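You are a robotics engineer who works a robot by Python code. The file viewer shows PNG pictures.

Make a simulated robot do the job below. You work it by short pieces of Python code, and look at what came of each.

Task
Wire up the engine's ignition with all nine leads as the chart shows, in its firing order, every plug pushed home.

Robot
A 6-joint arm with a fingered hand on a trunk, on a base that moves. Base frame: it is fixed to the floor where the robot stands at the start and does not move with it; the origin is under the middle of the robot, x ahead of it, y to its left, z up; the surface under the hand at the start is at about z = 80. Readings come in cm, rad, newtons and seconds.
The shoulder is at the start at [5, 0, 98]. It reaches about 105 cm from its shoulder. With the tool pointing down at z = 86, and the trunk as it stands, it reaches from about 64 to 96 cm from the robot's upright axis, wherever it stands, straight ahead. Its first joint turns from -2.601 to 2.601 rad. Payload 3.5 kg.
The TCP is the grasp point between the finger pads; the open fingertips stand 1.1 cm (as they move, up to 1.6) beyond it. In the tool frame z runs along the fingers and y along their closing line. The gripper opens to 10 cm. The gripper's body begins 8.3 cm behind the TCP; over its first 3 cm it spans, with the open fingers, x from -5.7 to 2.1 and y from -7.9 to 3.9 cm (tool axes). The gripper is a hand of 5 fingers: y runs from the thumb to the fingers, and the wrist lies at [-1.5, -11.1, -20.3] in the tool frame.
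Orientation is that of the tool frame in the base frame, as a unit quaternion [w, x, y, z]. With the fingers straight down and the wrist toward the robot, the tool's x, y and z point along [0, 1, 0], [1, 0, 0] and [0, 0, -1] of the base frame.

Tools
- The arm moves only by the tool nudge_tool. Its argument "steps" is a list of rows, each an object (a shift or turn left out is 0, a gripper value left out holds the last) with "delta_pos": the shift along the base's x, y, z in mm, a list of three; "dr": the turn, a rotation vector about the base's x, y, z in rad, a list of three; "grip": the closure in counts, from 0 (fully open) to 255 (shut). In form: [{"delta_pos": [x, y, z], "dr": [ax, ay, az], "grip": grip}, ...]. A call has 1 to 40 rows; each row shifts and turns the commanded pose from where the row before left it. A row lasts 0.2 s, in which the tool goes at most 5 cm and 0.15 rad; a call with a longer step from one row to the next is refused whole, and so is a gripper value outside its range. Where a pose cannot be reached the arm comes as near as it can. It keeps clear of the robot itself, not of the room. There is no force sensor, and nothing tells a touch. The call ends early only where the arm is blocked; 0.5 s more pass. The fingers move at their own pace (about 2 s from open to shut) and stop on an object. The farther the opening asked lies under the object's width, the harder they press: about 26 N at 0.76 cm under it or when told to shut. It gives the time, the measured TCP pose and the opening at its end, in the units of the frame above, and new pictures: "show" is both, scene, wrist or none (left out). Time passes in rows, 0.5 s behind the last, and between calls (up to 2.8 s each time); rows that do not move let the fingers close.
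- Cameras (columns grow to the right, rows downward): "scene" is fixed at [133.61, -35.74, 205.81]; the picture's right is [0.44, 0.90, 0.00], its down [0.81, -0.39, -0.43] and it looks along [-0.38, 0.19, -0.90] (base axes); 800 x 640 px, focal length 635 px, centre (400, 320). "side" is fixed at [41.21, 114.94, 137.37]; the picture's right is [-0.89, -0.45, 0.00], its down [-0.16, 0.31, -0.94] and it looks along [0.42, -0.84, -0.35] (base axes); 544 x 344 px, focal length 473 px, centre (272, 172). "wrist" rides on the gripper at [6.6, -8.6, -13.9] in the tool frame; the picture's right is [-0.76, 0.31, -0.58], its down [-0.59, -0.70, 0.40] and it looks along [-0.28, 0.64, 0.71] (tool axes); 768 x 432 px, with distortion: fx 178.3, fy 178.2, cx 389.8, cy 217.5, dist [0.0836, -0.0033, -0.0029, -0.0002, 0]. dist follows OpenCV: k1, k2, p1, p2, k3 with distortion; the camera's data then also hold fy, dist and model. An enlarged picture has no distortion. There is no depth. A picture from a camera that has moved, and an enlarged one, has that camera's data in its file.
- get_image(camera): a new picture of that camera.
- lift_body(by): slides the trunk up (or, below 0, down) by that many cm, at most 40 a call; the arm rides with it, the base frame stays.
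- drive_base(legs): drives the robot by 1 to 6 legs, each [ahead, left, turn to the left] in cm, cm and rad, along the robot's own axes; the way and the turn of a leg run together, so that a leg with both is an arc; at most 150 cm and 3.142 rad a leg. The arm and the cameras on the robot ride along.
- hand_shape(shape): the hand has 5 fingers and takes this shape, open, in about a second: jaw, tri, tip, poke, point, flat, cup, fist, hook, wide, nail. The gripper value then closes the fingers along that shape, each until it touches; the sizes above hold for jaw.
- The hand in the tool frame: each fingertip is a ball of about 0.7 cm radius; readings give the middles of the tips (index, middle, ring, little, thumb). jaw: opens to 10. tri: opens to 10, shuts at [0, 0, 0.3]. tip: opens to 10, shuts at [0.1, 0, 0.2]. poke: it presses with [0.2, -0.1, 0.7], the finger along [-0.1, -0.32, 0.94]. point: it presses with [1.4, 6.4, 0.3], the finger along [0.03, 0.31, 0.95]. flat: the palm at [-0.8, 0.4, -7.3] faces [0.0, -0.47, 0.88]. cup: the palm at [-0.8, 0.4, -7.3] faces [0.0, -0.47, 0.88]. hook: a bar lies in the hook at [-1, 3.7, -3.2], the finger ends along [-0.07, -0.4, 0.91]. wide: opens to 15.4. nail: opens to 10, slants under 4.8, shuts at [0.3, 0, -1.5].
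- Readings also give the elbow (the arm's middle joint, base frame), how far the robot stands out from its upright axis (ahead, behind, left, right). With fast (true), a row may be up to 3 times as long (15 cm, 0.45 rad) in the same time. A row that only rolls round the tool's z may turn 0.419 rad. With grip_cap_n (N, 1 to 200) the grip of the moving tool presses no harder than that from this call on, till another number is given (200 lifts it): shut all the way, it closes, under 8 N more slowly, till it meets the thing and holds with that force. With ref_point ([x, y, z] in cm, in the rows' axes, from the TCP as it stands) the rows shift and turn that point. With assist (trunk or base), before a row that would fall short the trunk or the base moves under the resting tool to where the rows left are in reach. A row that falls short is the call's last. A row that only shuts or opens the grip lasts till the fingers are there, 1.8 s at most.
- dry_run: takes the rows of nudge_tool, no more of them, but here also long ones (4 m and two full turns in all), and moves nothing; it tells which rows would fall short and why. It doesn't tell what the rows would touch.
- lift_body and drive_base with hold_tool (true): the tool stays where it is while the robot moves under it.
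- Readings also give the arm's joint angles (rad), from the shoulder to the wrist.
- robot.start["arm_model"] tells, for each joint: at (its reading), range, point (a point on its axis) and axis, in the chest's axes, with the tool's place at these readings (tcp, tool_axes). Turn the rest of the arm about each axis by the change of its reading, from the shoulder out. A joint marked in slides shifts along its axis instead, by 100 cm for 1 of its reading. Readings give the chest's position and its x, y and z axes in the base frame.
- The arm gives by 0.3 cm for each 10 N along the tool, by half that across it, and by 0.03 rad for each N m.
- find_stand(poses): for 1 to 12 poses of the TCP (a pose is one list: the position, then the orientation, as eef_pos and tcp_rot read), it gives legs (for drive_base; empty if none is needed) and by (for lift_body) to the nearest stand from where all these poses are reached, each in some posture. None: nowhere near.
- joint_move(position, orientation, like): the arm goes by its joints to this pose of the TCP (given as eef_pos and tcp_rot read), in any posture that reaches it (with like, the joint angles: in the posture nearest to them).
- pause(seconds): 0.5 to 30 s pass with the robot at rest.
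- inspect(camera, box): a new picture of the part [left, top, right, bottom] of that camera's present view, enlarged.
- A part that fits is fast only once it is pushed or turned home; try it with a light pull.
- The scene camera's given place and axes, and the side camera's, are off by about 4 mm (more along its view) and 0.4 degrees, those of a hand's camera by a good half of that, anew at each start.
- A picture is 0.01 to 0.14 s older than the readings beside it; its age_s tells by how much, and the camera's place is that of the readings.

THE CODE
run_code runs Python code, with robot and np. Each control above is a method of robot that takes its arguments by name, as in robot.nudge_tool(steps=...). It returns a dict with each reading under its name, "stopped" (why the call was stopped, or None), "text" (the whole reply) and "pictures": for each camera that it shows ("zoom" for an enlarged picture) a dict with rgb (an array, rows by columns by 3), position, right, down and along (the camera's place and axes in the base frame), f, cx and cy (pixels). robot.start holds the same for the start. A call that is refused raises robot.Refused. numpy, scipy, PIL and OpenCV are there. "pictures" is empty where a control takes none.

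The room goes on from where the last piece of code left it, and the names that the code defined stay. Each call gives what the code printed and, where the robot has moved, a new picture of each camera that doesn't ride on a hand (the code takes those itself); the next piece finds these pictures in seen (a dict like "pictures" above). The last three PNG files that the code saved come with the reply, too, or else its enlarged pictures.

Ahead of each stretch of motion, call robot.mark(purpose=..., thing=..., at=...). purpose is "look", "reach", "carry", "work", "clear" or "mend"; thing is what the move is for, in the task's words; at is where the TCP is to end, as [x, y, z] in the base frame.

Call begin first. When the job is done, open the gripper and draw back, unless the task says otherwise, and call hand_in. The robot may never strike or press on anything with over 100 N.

Request:
begin()

```text
The code runs in /workdir/runs/start0.
time_s: 0.0
eef_pos: [66.38, -33.31, 119.75]
tcp_rot: [-0.001, 0.707, 0.708, 0.001]
width: 9.97
shape: jaw
fingertips: [[0.69, 5.58, -0.04], [-1.16, 5.7, 0.3], [-2.8, 5.62, -0.02], [-4.35, 5.29, -2.1], [-0.03, -5.85, 0.19]]
joint angles: [0.606, 2.173, 0.0, 0.262, 0.349, -1.614, -0.489]
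elbow: [48.39, -30.09, 134.45]
trunk travel left (down, up): [-47.5, 23.5]
robot x, y, heading: [-0.02, 0.17, -0.006]
stands out: [73.4, 31.0, 31.0, 39.8]
chest position: [-0.02, 0.06, 97.96]
chest axes: [[1.0, 0.0, 0.0007], [0.0, 1.0, 0.0001], [-0.0007, -0.0001, 1.0]]
at 0 s; pictures: scene, side
```

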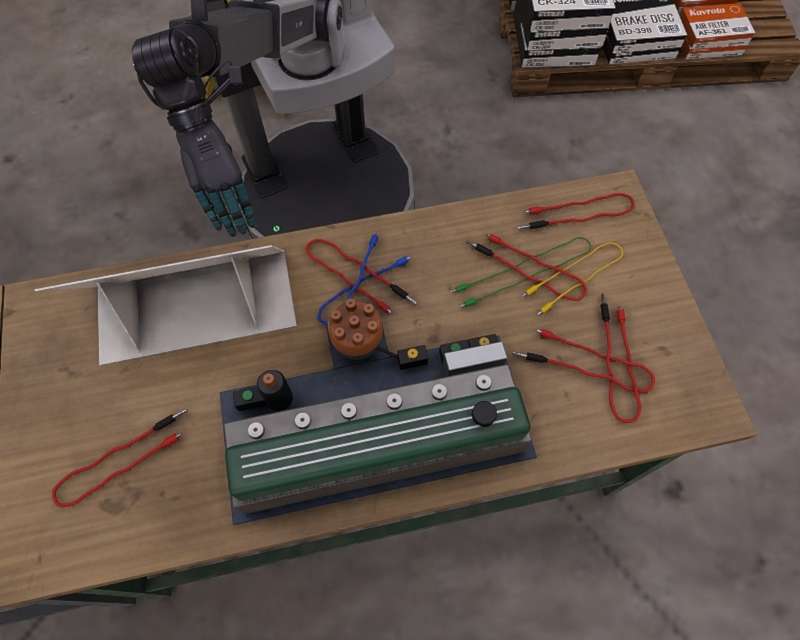

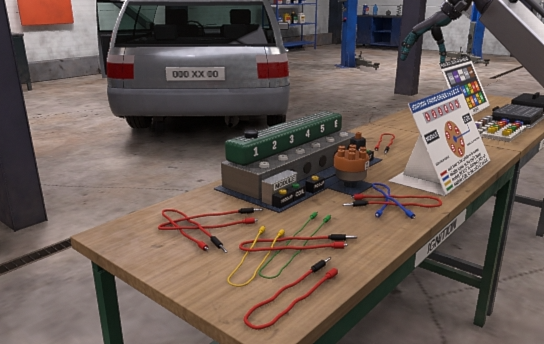

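```python
print(robot.start.keys())
print(robot.start['arm_model'])
import inspect
r=robot.inspect(camera='side',box=[400,85,500,200])
print(r['text'])
from PIL import Image
def sv(r,n):
    p=r['pictures']
    k=list(p.keys())[0]
    Image.fromarray(p[k]['rgb']).save(n)
    return p[k]
a=sv(r,'a.png'); print(a['rgb'].shape,{k:v for k,v in a.items() if k!='rgb'})
r=robot.inspect(camera='side',box=[210,100,400,220]); sv(r,'b.png')
r=robot.inspect(camera='scene',box=[210,220,550,520]); sv(r,'c.png');
```

```text
dict_keys(['stopped', 'text', 'time_s', 'eef_pos', 'tcp_rot', 'width', 'shape', 'fingertips', 'joint angles', 'elbow', 'trunk travel left (down, up)', 'robot x, y, heading', 'stands out', 'chest position', 'chest axes', 'pictures', 'arm_model'])
{'at': [0.60545, 2.17276, 0.0, 0.26197, 0.34976, -1.61513, -0.48887], 'range': [[-2.56563, 2.56563], [0.66323, 2.40855], [0.0, 0.0], [0.0, 0.33161], [-2.86234, 2.86234], [-2.00713, 2.00713], [-3.00197, 3.00197]], 'point': [[5.06, 0.01, -12.97], [5.07, 0.01, 0.03], [29.48, -16.88, 20.39], [48.6, -30.1, 36.34], [48.6, -30.1, 36.34], [55.38, -34.79, 42.0], [59.29, -34.79, 36.81]], 'axis': [[-0.0007, -0.0001, -1.0], [-0.5692, -0.8222, 0.0005], [0.0, 0.0, 0.0], [0.6781, -0.4691, 0.5658], [0.6781, -0.4691, 0.5658], [-0.3753, -0.8829, -0.2822], [0.6012, -0.0002, -0.7991]], 'slides': [False, False, False, True, False, False, False], 'tcp': [66.49, -33.3, 21.7], 'tool_axes': [[0.0001, 1.0, -0.0002], [1.0, -0.0001, -0.0007], [-0.0007, -0.0002, -1.0]]}
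2.99 times; it has an f, cx and cy of its own
(344, 544, 3) {'position': array([ 41.21, 114.94, 137.37]), 'right': array([-0.8918, -0.4525,  0.    ]), 'down': array([-0.1575,  0.3104, -0.9375]), 'along': array([ 0.4242, -0.836 , -0.3481]), 'f': 1413.6, 'cx': -260.5, 'cy': 260.2, 'age_s': 0.082}
at 0 s; pictures: a.png, b.png, c.png
```

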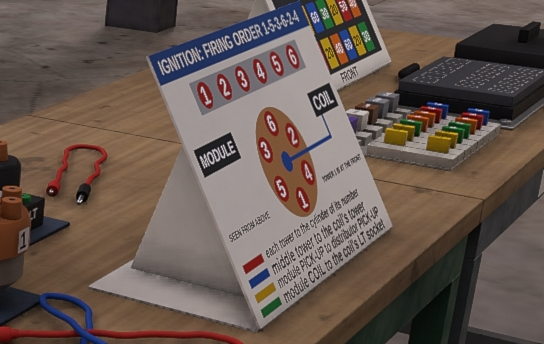

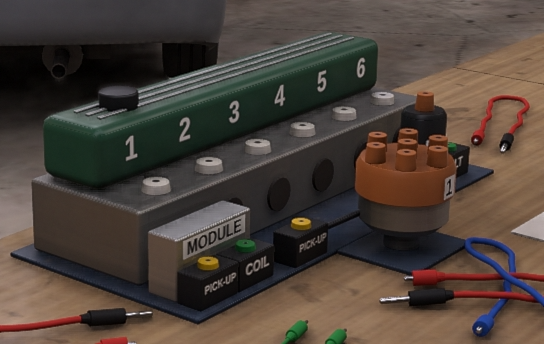

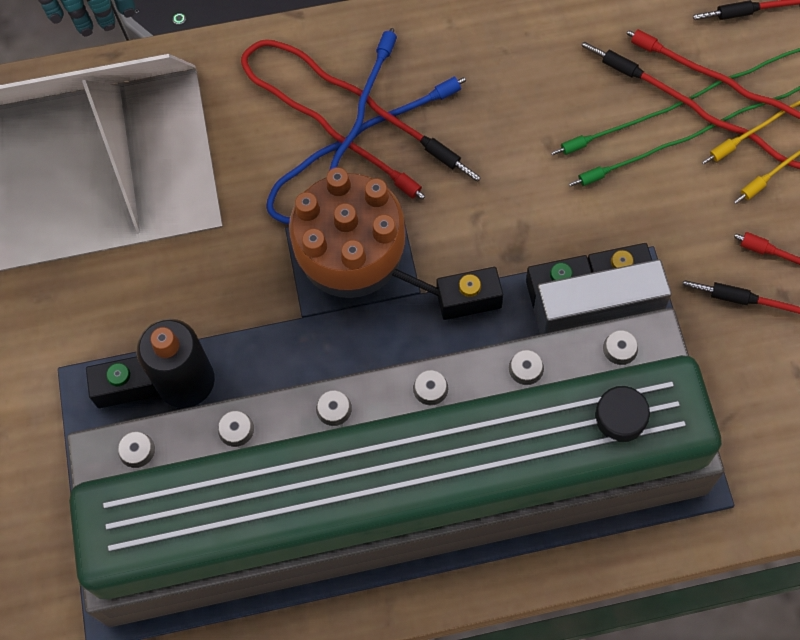

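```python
def zoom(cam,box,n,up=1):
    r=robot.inspect(camera=cam,box=box)
    p=list(r['pictures'].values())[0]
    im=Image.fromarray(p['rgb'])
    if up!=1: im=im.resize((int(im.width*up),int(im.height*up)),Image.LANCZOS)
    im.save(n)
    return p
a=zoom('side',[405,88,490,146],'a.png',2)
a=zoom('side',[415,140,500,197],'b.png',2)
a=zoom('side',[315,125,405,200],'c.png',2)
```

```text
at 0 s; pictures: a.png, b.png, c.png
```

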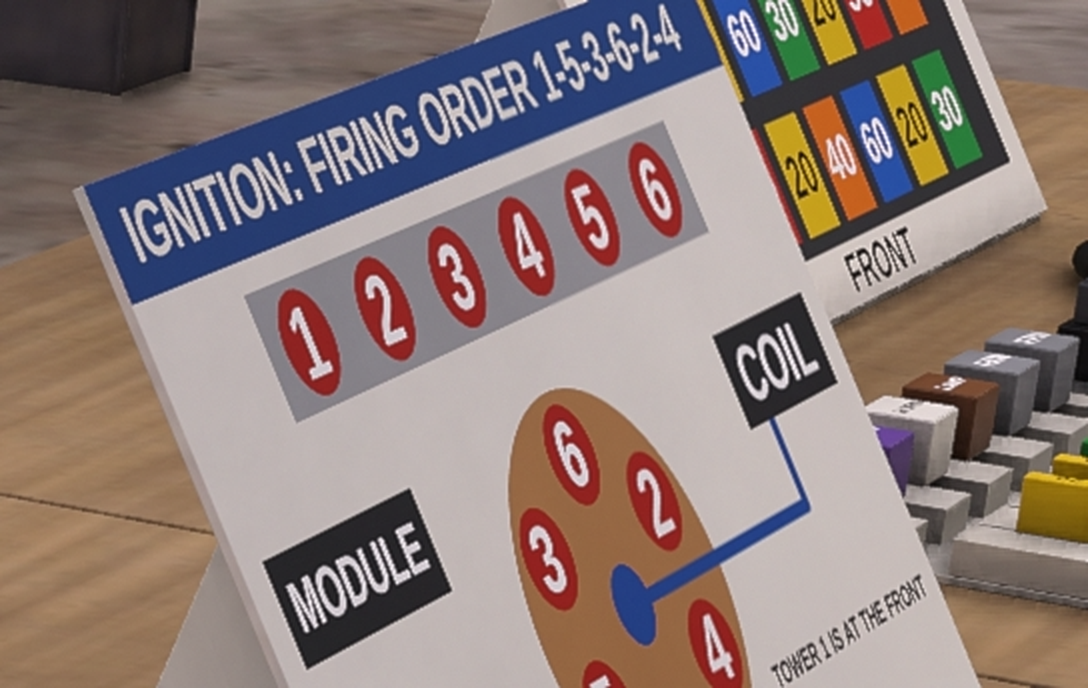

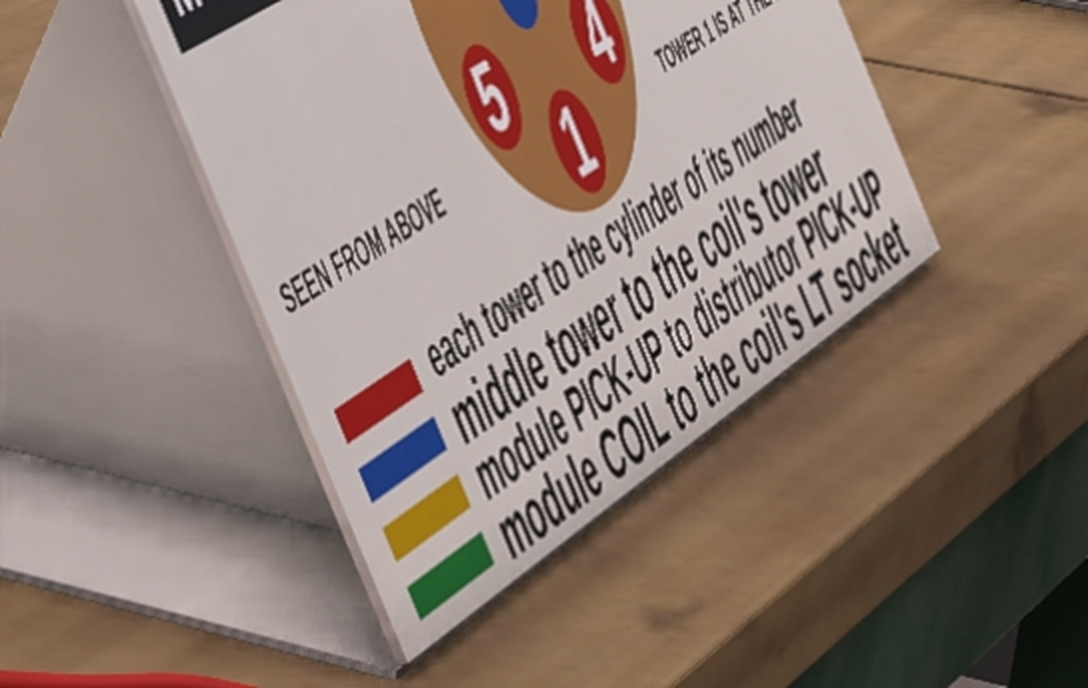

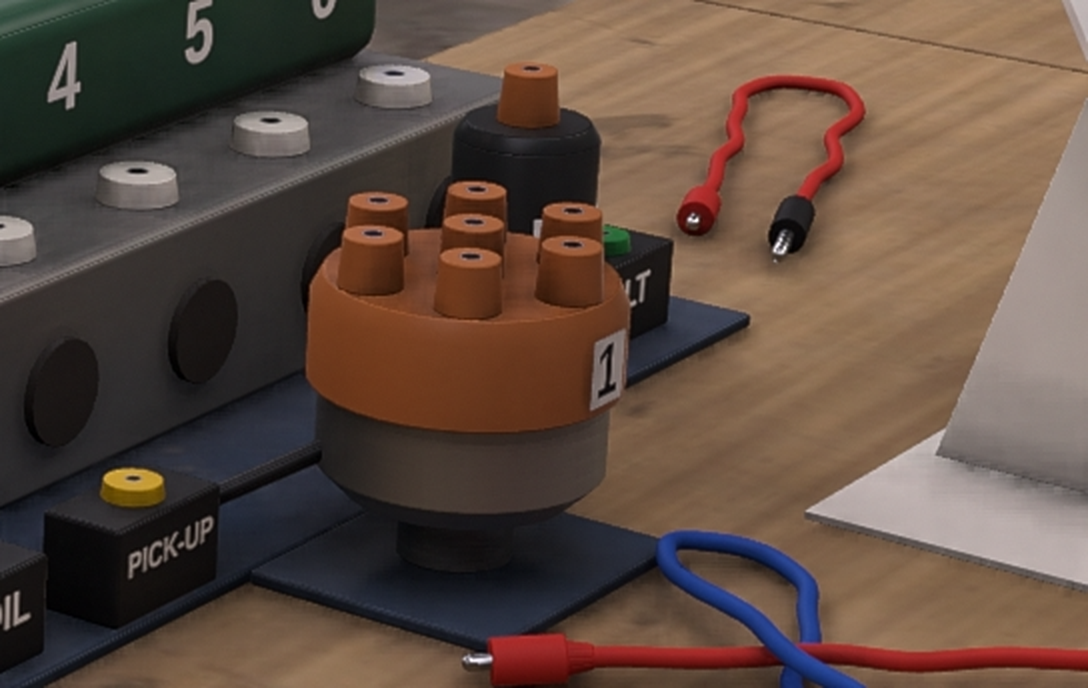

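```python
a=zoom('scene',[435,180,665,364],'a.png',1.5)
a=zoom('scene',[495,280,695,440],'b.png',1.5)
a=zoom('side',[150,190,370,335],'c.png',2.4)
```

```text
at 0 s; pictures: a.png, b.png, c.png
```

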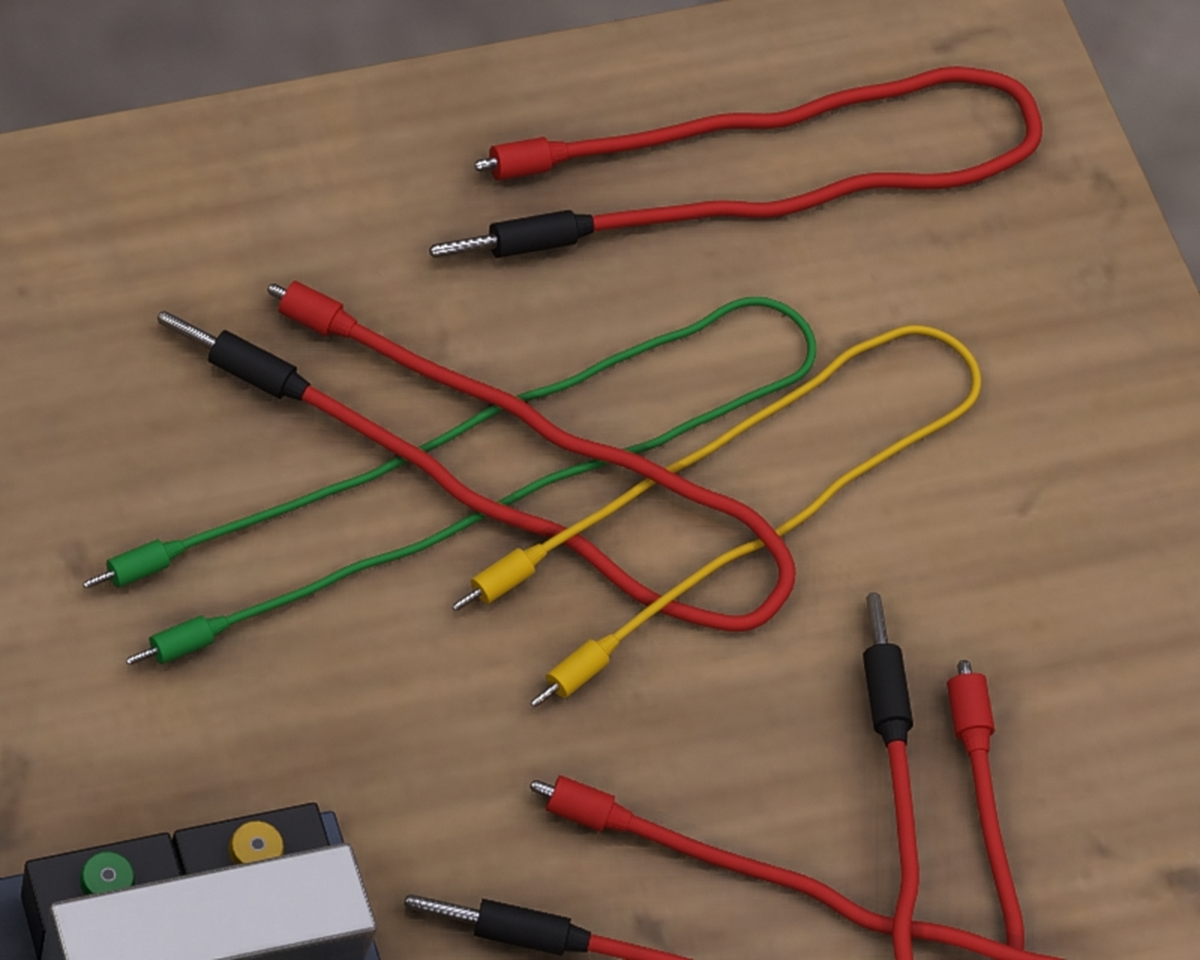

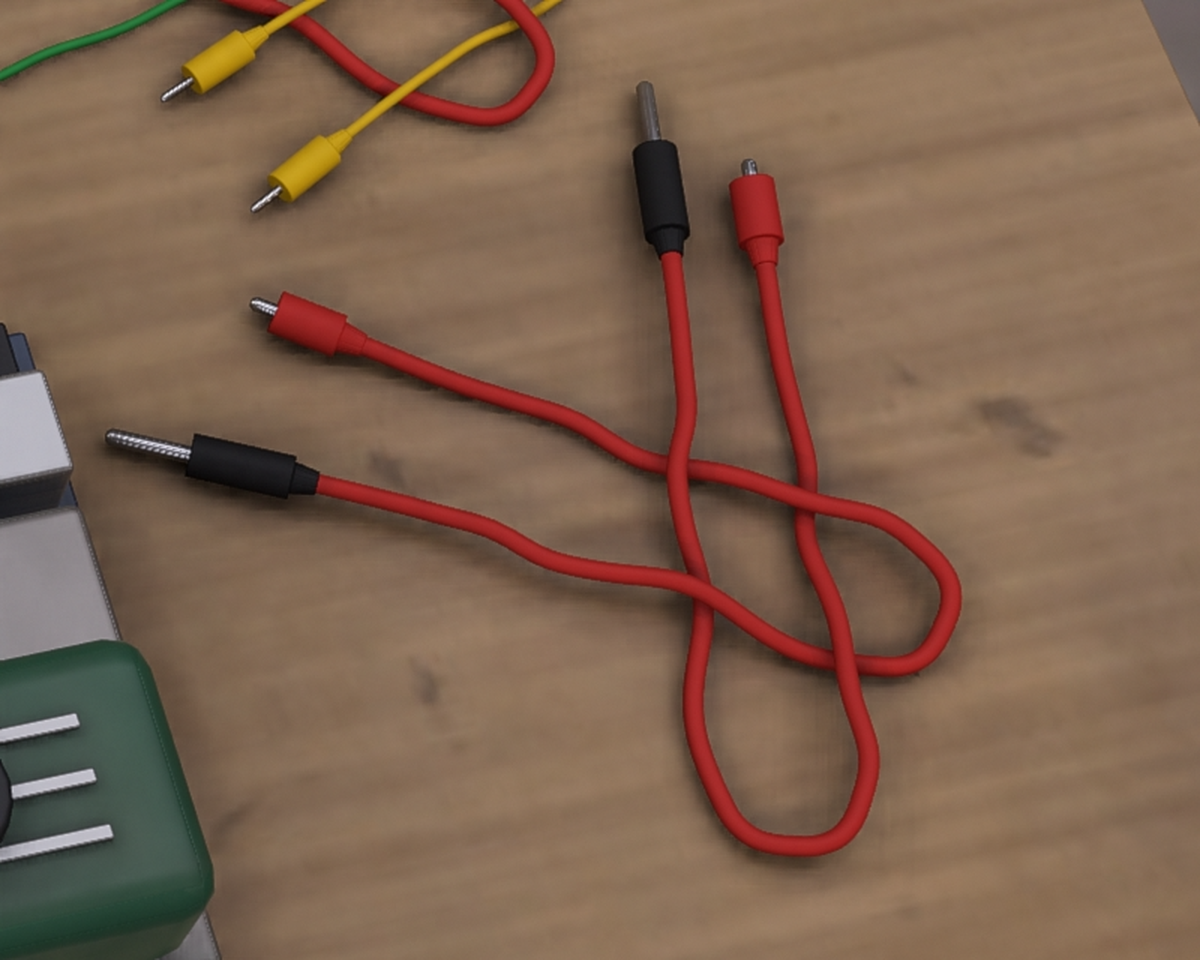

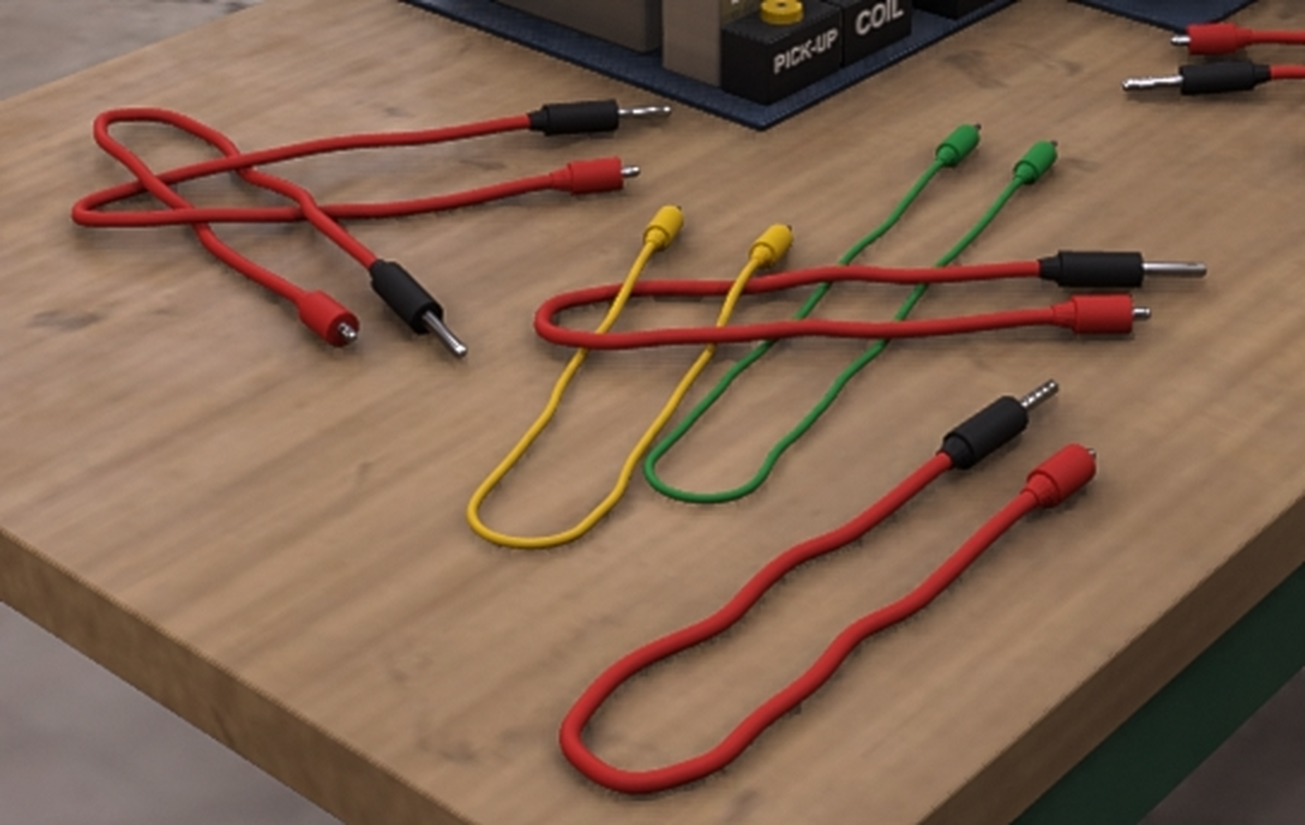

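```python
import cv2, pickle
np.set_printoptions(precision=3,suppress=True,linewidth=160)
def proj(p,X):
    X=np.atleast_2d(np.array(X,float)); d=X-p['position']
    z=d@p['along']
    return np.stack([p['cx']+p['f']*(d@p['right'])/z,p['cy']+p['f']*(d@p['down'])/z],-1)
def ray(p,u,v):
    d=p['along']+(u-p['cx'])/p['f']*p['right']+(v-p['cy'])/p['f']*p['down']
    return np.array(p['position'],float),d/np.linalg.norm(d)
def onz(p,u,v,z):
    o,d=ray(p,u,v); return o+d*(z-o[2])/d[2]
def tri(rays):
    A=np.zeros((3,3));b=np.zeros(3)
    for o,d in rays:
        M=np.eye(3)-np.outer(d,d);A+=M;b+=M@o
    X=np.linalg.solve(A,b)
    return X,[float(np.linalg.norm(np.cross(X-o,d))) for o,d in rays]
def zp(cam,box):
    r=robot.inspect(camera=cam,box=[int(b) for b in box]); return list(r['pictures'].values())[0]
for cam,box in [('scene',[300,280,420,376]),('side',[320,130,400,180])]:
    p=zp(cam,box); print(p['rgb'].shape,{k:v for k,v in p.items() if k!='rgb'})
S0=robot.start['pictures']
for k in S0: print(k,{a:b for a,b in S0[k].items() if a!='rgb'})
r=robot.get_image(camera='wrist'); print(r['text']); w=r['pictures']['wrist']; print({a:b for a,b in w.items() if a!='rgb'})
Image.fromarray(w['rgb']).save('a.png')
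```

```text
(640, 800, 3) {'position': array([133.61, -35.74, 205.81]), 'right': array([0.435, 0.9  , 0.   ]), 'down': array([ 0.815, -0.394, -0.426]), 'along': array([-0.383,  0.185, -0.905]), 'f': 4235.7, 'cx': 666.7, 'cy': 266.7, 'age_s': 0.072}
(344, 544, 3) {'position': array([ 41.21, 114.94, 137.37]), 'right': array([-0.892, -0.453,  0.   ]), 'down': array([-0.158,  0.31 , -0.938]), 'along': array([ 0.424, -0.836, -0.348]), 'f': 3213.4, 'cx': -326.4, 'cy': 287.6, 'age_s': 0.082}
scene {'position': array([133.61, -35.74, 205.81]), 'right': array([0.435, 0.9  , 0.   ]), 'down': array([ 0.815, -0.394, -0.426]), 'along': array([-0.383,  0.185, -0.905]), 'f': 635.4, 'cx': 400.0, 'cy': 320.0, 'age_s': 0.072}
wrist {'position': array([ 57.56, -26.94, 133.5 ]), 'right': array([ 0.307, -0.757,  0.577]), 'down': array([-0.702, -0.589, -0.4  ]), 'along': array([ 0.642, -0.282, -0.713]), 'f': 178.3, 'cx': 389.8, 'cy': 217.5, 'fy': 178.2, 'dist': array([ 0.084, -0.003, -0.003, -0.   ,  0.   ]), 'model': 'radial', 'age_s': 0.025}
side {'position': array([ 41.21, 114.94, 137.37]), 'right': array([-0.892, -0.453,  0.   ]), 'down': array([-0.158,  0.31 , -0.938]), 'along': array([ 0.424, -0.836, -0.348]), 'f': 472.6, 'cx': 272.0, 'cy': 172.0, 'age_s': 0.082}
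taken
{'position': array([ 57.56, -26.94, 133.5 ]), 'right': array([ 0.307, -0.757,  0.577]), 'down': array([-0.702, -0.589, -0.4  ]), 'along': array([ 0.642, -0.282, -0.713]), 'f': 178.3, 'cx': 389.8, 'cy': 217.5, 'fy': 178.2, 'dist': array([ 0.084, -0.003, -0.003, -0.   ,  0.   ]), 'model': 'radial', 'age_s': 0.025}
at 0 s; pictures: a.png
```

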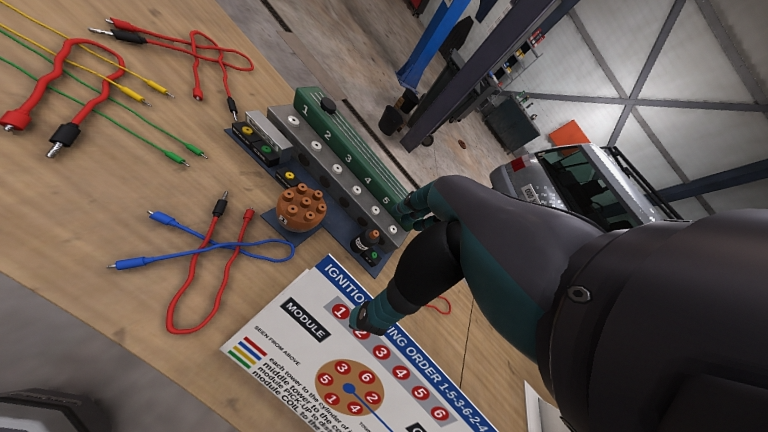

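```python
Z={}
def zs(key,cam,box,n=None,up=1):
    p=zp(cam,box); Z[key]=p
    if n:
        im=Image.fromarray(p['rgb'])
        if up!=1: im=im.resize((int(im.width*up),int(im.height*up)),Image.LANCZOS)
        im.save(n)
    return p
zs('sc1','scene',[305,285,438,391],'a.png')
zs('sc2','scene',[385,315,518,421],'b.png')
zs('sc3','scene',[225,350,358,456],'c.png');
```

```text
at 0 s; pictures: a.png, b.png, c.png
```

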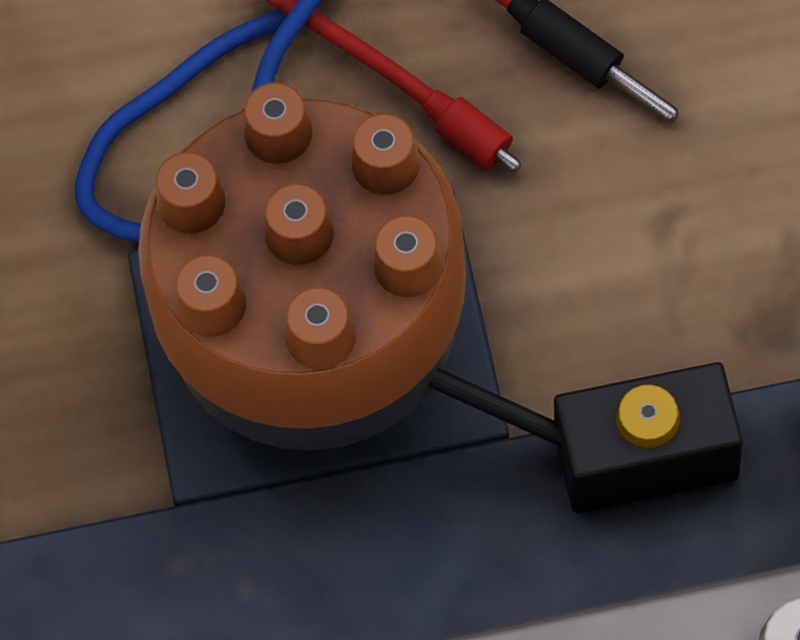

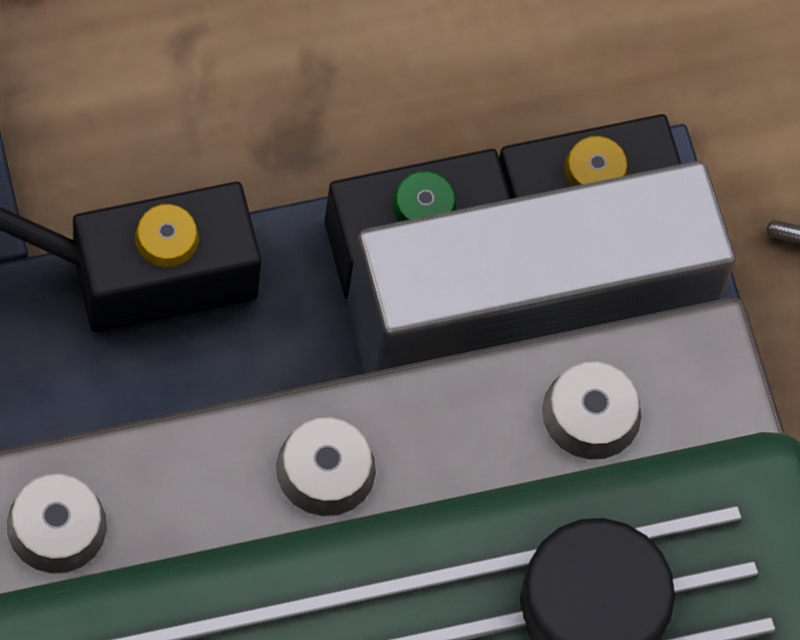

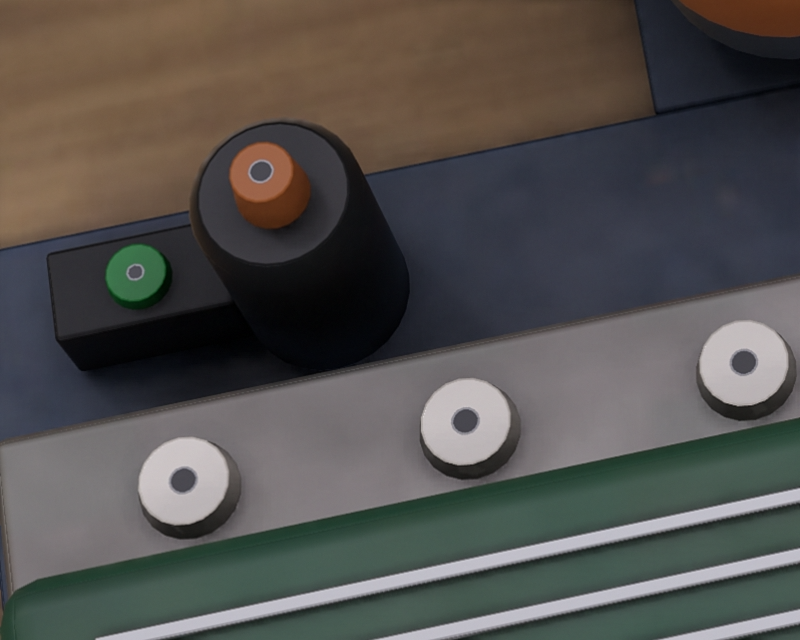

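```python
zs('sd1','side',[305,120,395,177],'a.png',1.5)
zs('sd2','side',[250,148,340,205],'b.png',1.5)
zs('w1','wrist',[220,105,410,275],'c.png',1.5);
```

```text
at 0 s; pictures: a.png, b.png, c.png
```

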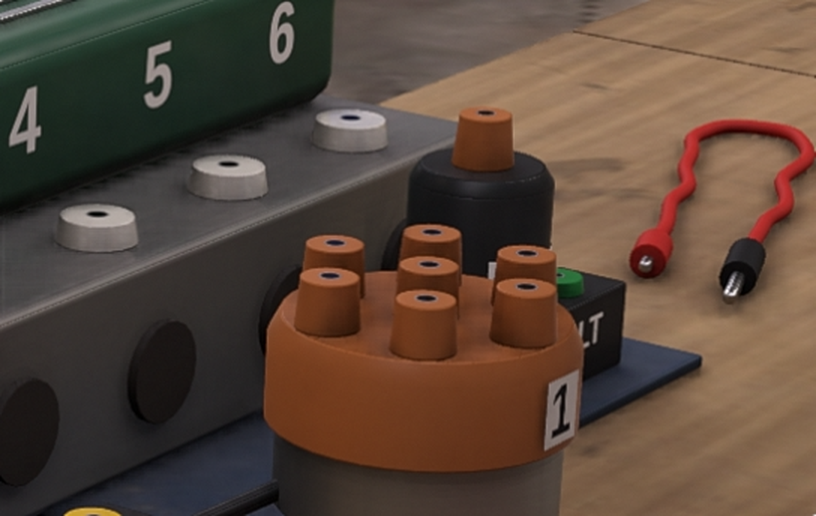

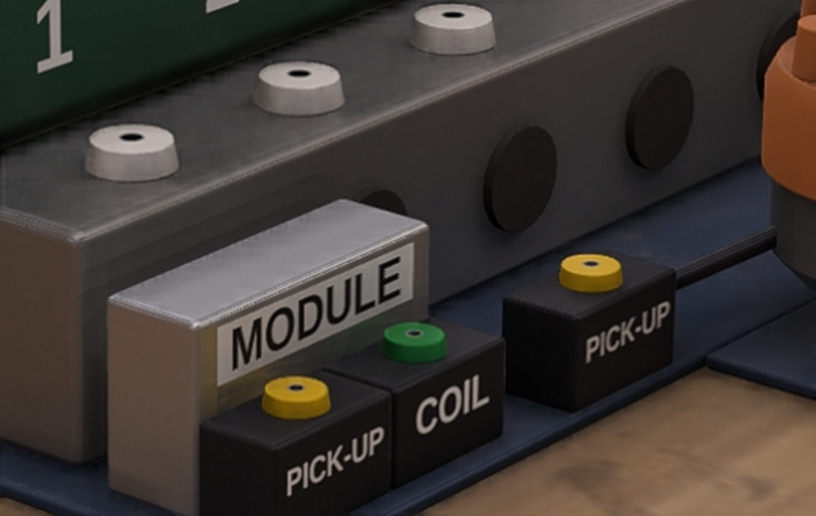

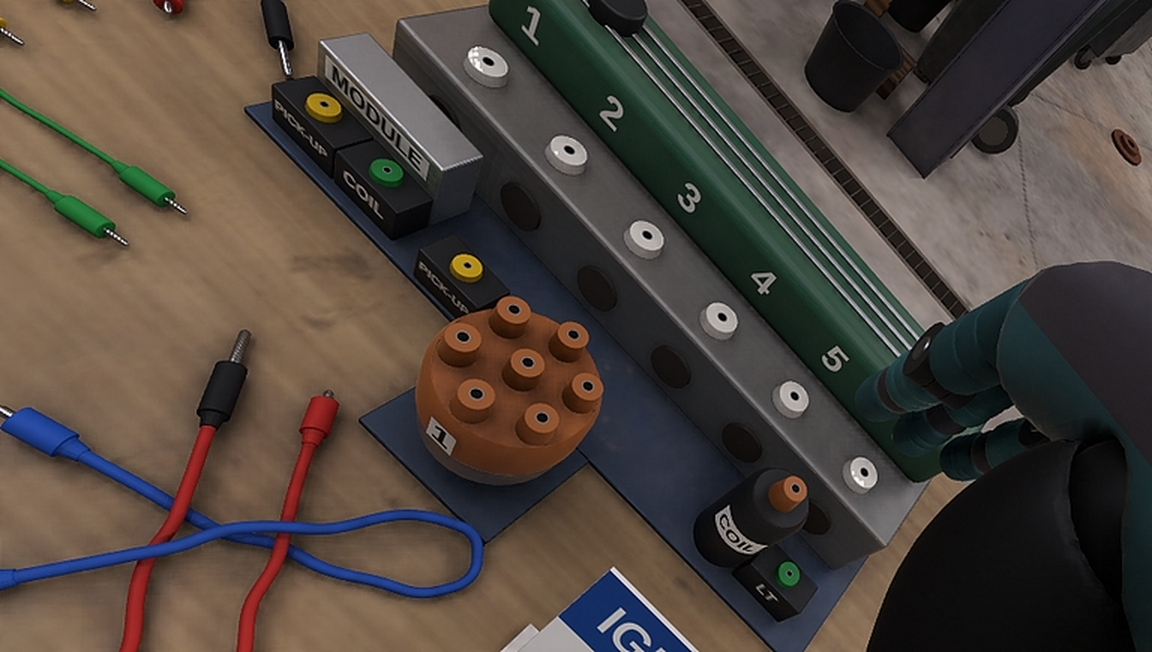

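```python
obs={
'T1':[('sc1',274,108,1),('sd1',526,287,1.5),('w1',476,393,1.5)],
'T5':[('sc1',383,139,1),('sd1',426,298,1.5),('w1',463,336,1.5)],
'T3':[('sc1',405,242,1),('sd1',329,275,1.5),('w1',513,309,1.5)],
'T6':[('sc1',317,314,1),('sd1',335,243,1.5),('w1',573,334,1.5)],
'T2':[('sc1',206,282,1),('sd1',432,232,1.5),('w1',589,385,1.5)],
'T4':[('sc1',186,178,1),('sd1',526,253,1.5),('w1',542,416,1.5)],
'TC':[('sc1',295,210,1),('sd1',429,264,1.5),('w1',528,362,1.5)],
'DP':[('sc1',648,411,1),('sd2',591,263,1.5),('w1',467,265,1.5)],
'MC':[('sc2',425,197,1),('sd2',414,333,1.5),('w1',387,170,1.5)],
'MP':[('sc2',598,162,1),('sd2',296,388,1.5),('w1',324,104,1.5)],
'C1':[('sc2',595,401,1),('sd2',132,137,1.5),('w1',488,61,1.5)],
'C2':[('sc2',327,457,1),('sd2',299,73,1.5),('w1',569,150,1.5)],
'C3':[('sc2',56,514,1),('sd2',453,14,1.5),('w1',647,234,1.5)],
'C4':[('sc3',744,361,1),('sd1',98,214,1.5),('w1',722,317,1.5)],
'C5':[('sc3',465,420,1),('sd1',229,164,1.5),('w1',794,396,1.5)],
'C6':[('sc3',183,480,1),('sd1',351,118,1.5),('w1',863,472,1.5)],
'CT':[('sc3',260,171,1),('sd1',486,113,1.5),('w1',795,487,1.5)],
'LT':[('sc3',135,272,1),('sd1',561,275,1.5),('w1',790,573,1.5)],
}
SK0={}
for k,o in obs.items():
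    rays=[ray(Z[c],(u+.5)/s,(v+.5)/s) for c,u,v,s in o]
    X,res=tri(rays); SK0[k]=X
    print(k,X,np.round(res,2),' sc+sd',tri(rays[:2])[0],' sc+w',tri(rays[::2])[0])
```

```text
T1 [ 78.424 -20.352  92.976] [0.55 0.22 0.57]  sc+sd [ 78.366 -19.821  93.118]  sc+w [ 78.304 -20.414  93.175]
T5 [ 81.041 -17.616  92.971] [0.58 0.21 0.6 ]  sc+sd [ 80.972 -17.062  93.142]  sc+w [ 80.914 -17.677  93.118]
T3 [ 84.709 -18.485  92.955] [0.53 0.24 0.58]  sc+sd [ 84.675 -17.969  93.149]  sc+w [ 84.555 -18.536  93.023]
T6 [ 85.773 -22.107  92.972] [0.53 0.22 0.57]  sc+sd [ 85.727 -21.588  93.122]  sc+w [ 85.633 -22.158  93.1  ]
T2 [ 83.196 -24.883  93.022] [0.53 0.2  0.57]  sc+sd [ 83.132 -24.357  93.121]  sc+w [ 83.078 -24.934  93.247]
T4 [ 79.514 -23.958  93.033] [0.51 0.22 0.54]  sc+sd [ 79.461 -23.456  93.138]  sc+w [ 79.397 -24.013  93.271]
TC [ 82.106 -21.254  92.986] [0.55 0.22 0.58]  sc+sd [ 82.056 -20.719  93.136]  sc+w [ 81.974 -21.309  93.139]
DP [ 90.685 -12.533  85.151] [0.6  0.22 0.65]  sc+sd [ 90.601 -11.966  85.394]  sc+w [ 90.549 -12.59   85.219]
MC [93.46  -4.072 85.071] [0.67 0.24 0.71]  sc+sd [93.338 -3.473 85.383]  sc+w [93.313 -4.127 85.077]
MP [94.904  1.881 85.049] [0.68 0.22 0.72]  sc+sd [94.755  2.469 85.385]  sc+w [94.776  1.843 85.012]
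C1 [103.757  -3.841  90.271] [0.62 0.22 0.67]  sc+sd [103.618  -3.291  90.556]  sc+w [103.625  -3.883  90.233]
C2 [101.675 -12.391  90.303] [0.59 0.24 0.66]  sc+sd [101.58  -11.84   90.558]  sc+w [101.519 -12.442  90.297]
C3 [ 99.607 -20.897  90.393] [0.53 0.22 0.59]  sc+sd [ 99.539 -20.385  90.567]  sc+w [ 99.457 -20.95   90.469]
C4 [ 97.499 -29.422  90.405] [0.5  0.21 0.57]  sc+sd [ 97.471 -28.922  90.543]  sc+w [ 97.355 -29.459  90.497]
C5 [ 95.429 -37.917  90.444] [0.41 0.21 0.5 ]  sc+sd [ 95.436 -37.486  90.532]  sc+w [ 95.29  -37.939  90.557]
C6 [ 93.364 -46.381  90.462] [0.32 0.18 0.41]  sc+sd [ 93.393 -46.04   90.504]  sc+w [ 93.254 -46.386  90.573]
CT [ 86.097 -40.541  93.1  ] [0.33 0.19 0.41]  sc+sd [ 86.091 -40.194  93.107]  sc+w [ 85.992 -40.543  93.316]
LT [ 84.279 -45.887  85.369] [0.39 0.17 0.48]  sc+sd [ 84.224 -45.509  85.306]  sc+w [ 84.259 -45.848  85.739]
at 0 s; pictures: none, as the robot has not moved
```

```python
zs('h1','scene',[140,110,300,238],'a.png',1.3)
zs('h2','side',[385,0,495,70],'b.png',2)
zs('p1','scene',[295,225,428,331],'c.png',1.3);
```

```text
at 0 s; pictures: a.png, b.png, c.png
```

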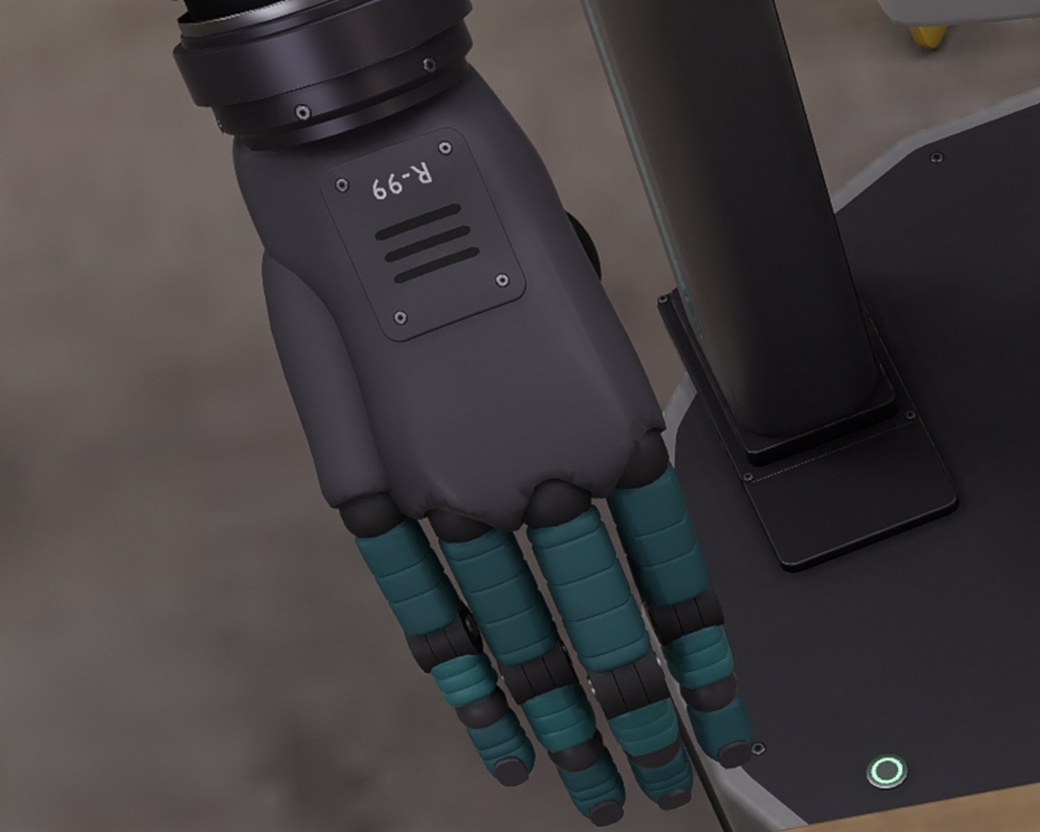

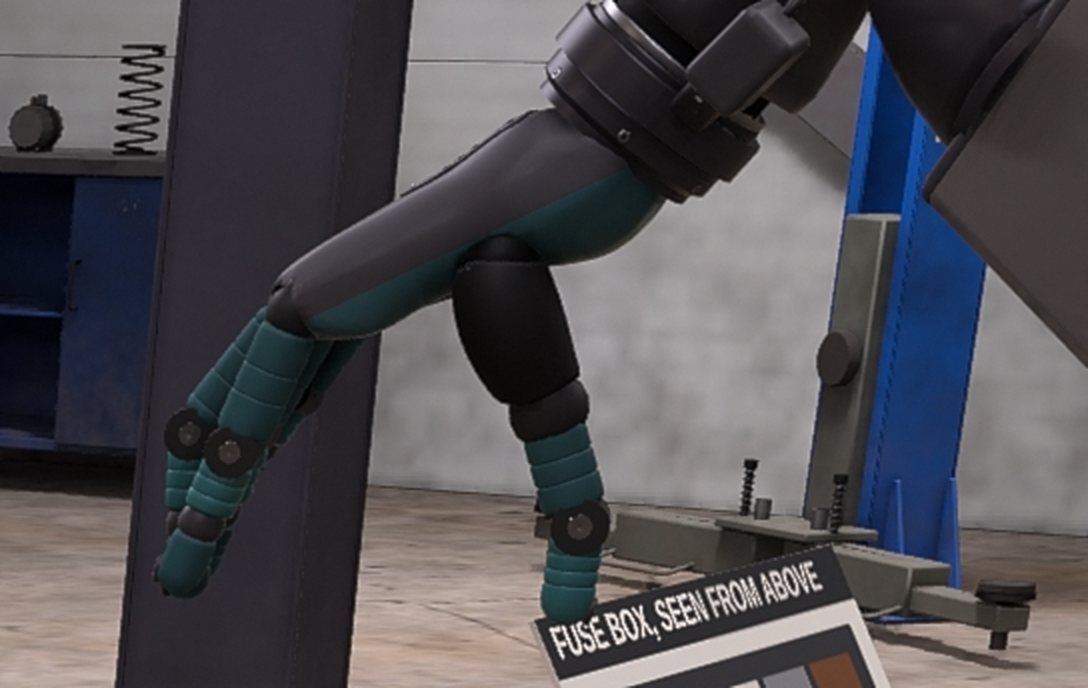

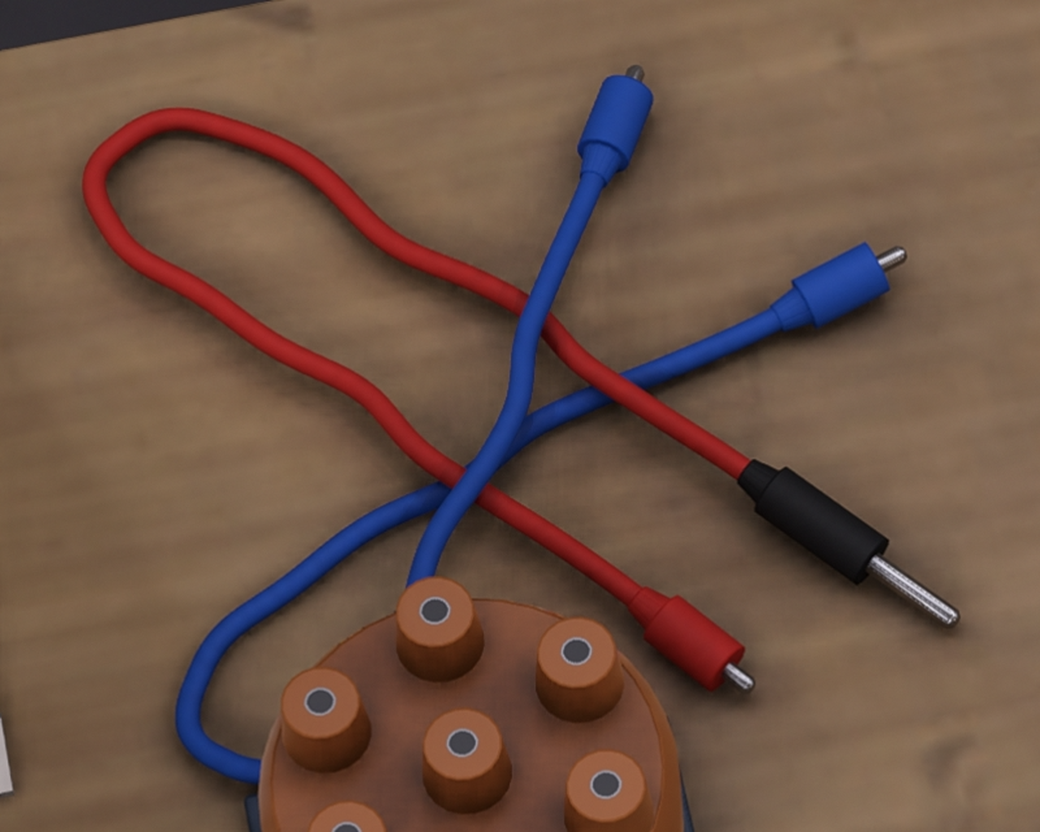

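```python
from PIL import ImageDraw
def ortho(xr,yr,z,ppc,cam='scene',tiles=None):
    # image: up = +x, left = +y
    H=int((xr[1]-xr[0])*ppc);W=int((yr[1]-yr[0])*ppc)
    xs=xr[1]-(np.arange(H)+.5)/ppc; ys=yr[1]-(np.arange(W)+.5)/ppc
    P=np.stack([np.repeat(xs,W),np.tile(ys,H),np.full(H*W,z)],-1)
    out=np.zeros((H*W,3),np.uint8)
    for p in tiles:
        uv=proj(p,P); h,w=p['rgb'].shape[:2]
        m=(uv[:,0]>1)&(uv[:,0]<w-1)&(uv[:,1]>1)&(uv[:,1]<h-1)
        mp=(uv-.5).reshape(H,W,2).astype(np.float32)
        im=cv2.remap(p['rgb'],mp[...,0],mp[...,1],cv2.INTER_LINEAR).reshape(-1,3)
        out[m]=im[m]
    return out.reshape(H,W,3)
def grid(img,xr,yr,ppc,st=10):
    im=Image.fromarray(img);d=ImageDraw.Draw(im)
    for x in np.arange(np.ceil(xr[0]/st)*st,xr[1],st):
        v=(xr[1]-x)*ppc; d.line([(0,v),(im.width,v)],fill=(255,255,255),width=1); d.text((2,v),'%g'%x,fill=(0,255,255))
    for y in np.arange(np.ceil(yr[0]/st)*st,yr[1],st):
        u=(yr[1]-y)*ppc; d.line([(u,0),(u,im.height)],fill=(255,255,255),width=1); d.text((u+2,2),'%g'%y,fill=(0,255,255))
    return im
T0=[zp('scene',[u,v,u+200,v+160]) for u in [0,190,380,570] for v in [160,310,460]]
xr=(45,130);yr=(-100,60)
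o=ortho(xr,yr,80.5,10,tiles=T0); grid(o,xr,yr,10).save('a.png')
```

```text
at 0 s; pictures: a.png
```

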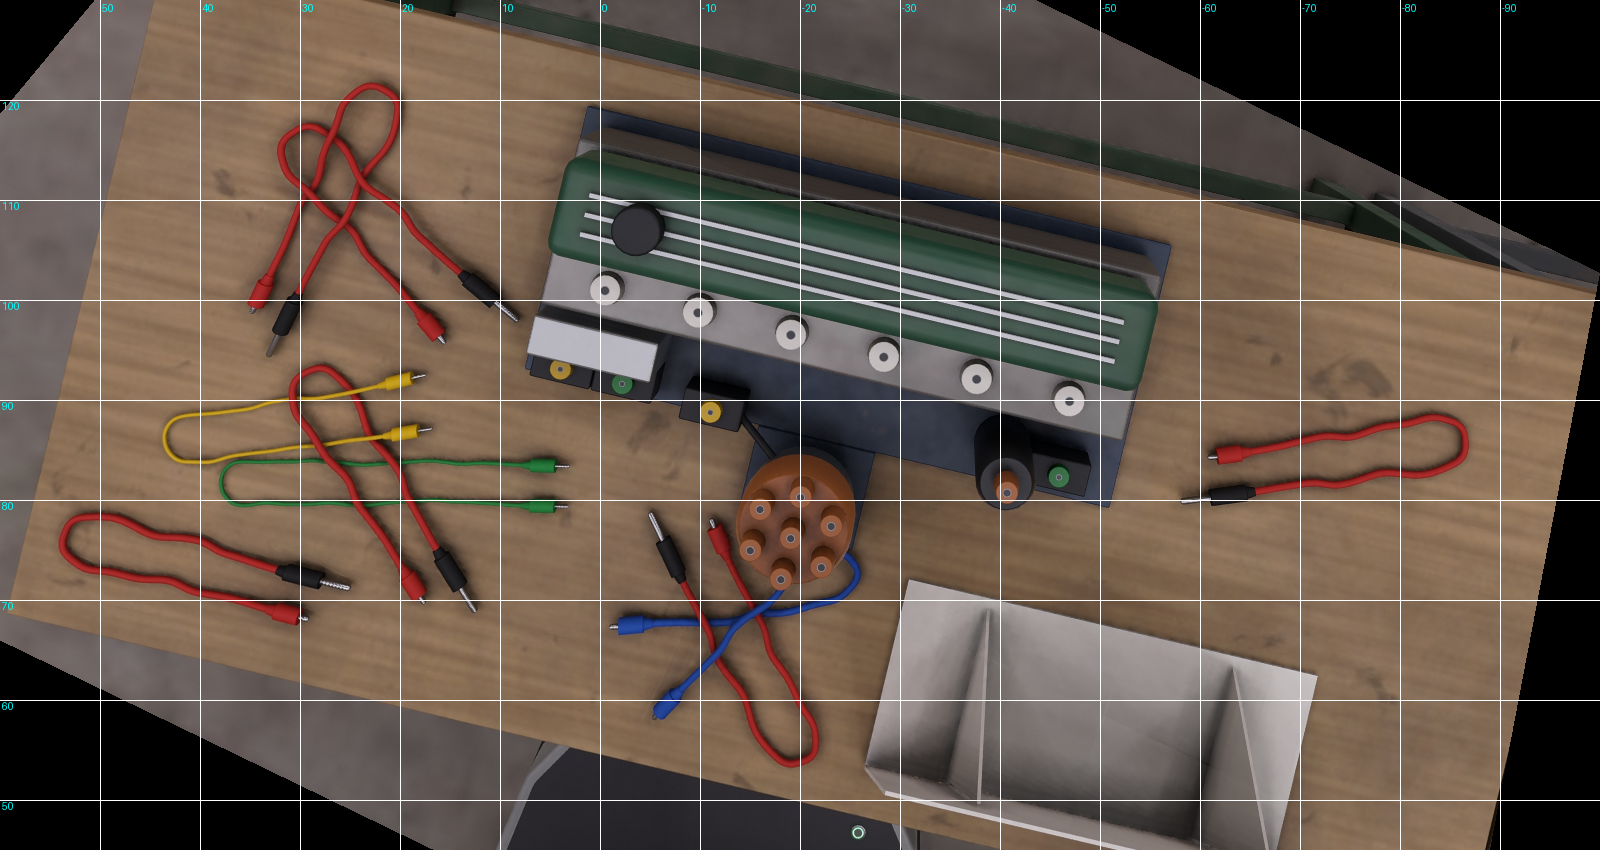

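```python
robot.mark(purpose='reach',thing='ignition lead plug',at=[66.4,-33.3,119.8])
r=robot.hand_shape(shape='tip'); print(r['text'])
zs('h1','scene',[140,110,300,238],'a.png',1.3)
zs('h2','side',[385,0,495,70],'b.png',2)
zs('h3','wrist',[290,140,520,350],'c.png',1.5);
```

```text
time_s: 0.9
eef_pos: [66.3, -33.4, 119.72]
tcp_rot: [0.0, 0.707, 0.708, 0.001]
width: 9.94
shape: tip
fingertips: [[0.15, 5.5, 0.05], [-0.85, -1.18, -3.03], [-2.43, -1.54, -3.47], [-3.49, -1.39, -4.21], [-0.03, -5.85, 0.19]]
joint angles: [0.606, 2.173, 0.0, 0.262, 0.351, -1.614, -0.489]
elbow: [48.46, -29.9, 134.58]
trunk travel left (down, up): [-47.5, 23.5]
robot x, y, heading: [-0.02, 0.17, -0.006]
stands out: [72.8, 31.0, 31.0, 39.9]
chest position: [-0.02, 0.06, 97.96]
chest axes: [[1.0, 0.0, 0.0007], [0.0, 1.0, 0.0001], [-0.0007, -0.0001, 1.0]]
at 1 s; pictures: scene, side, a.png, b.png, c.png
```

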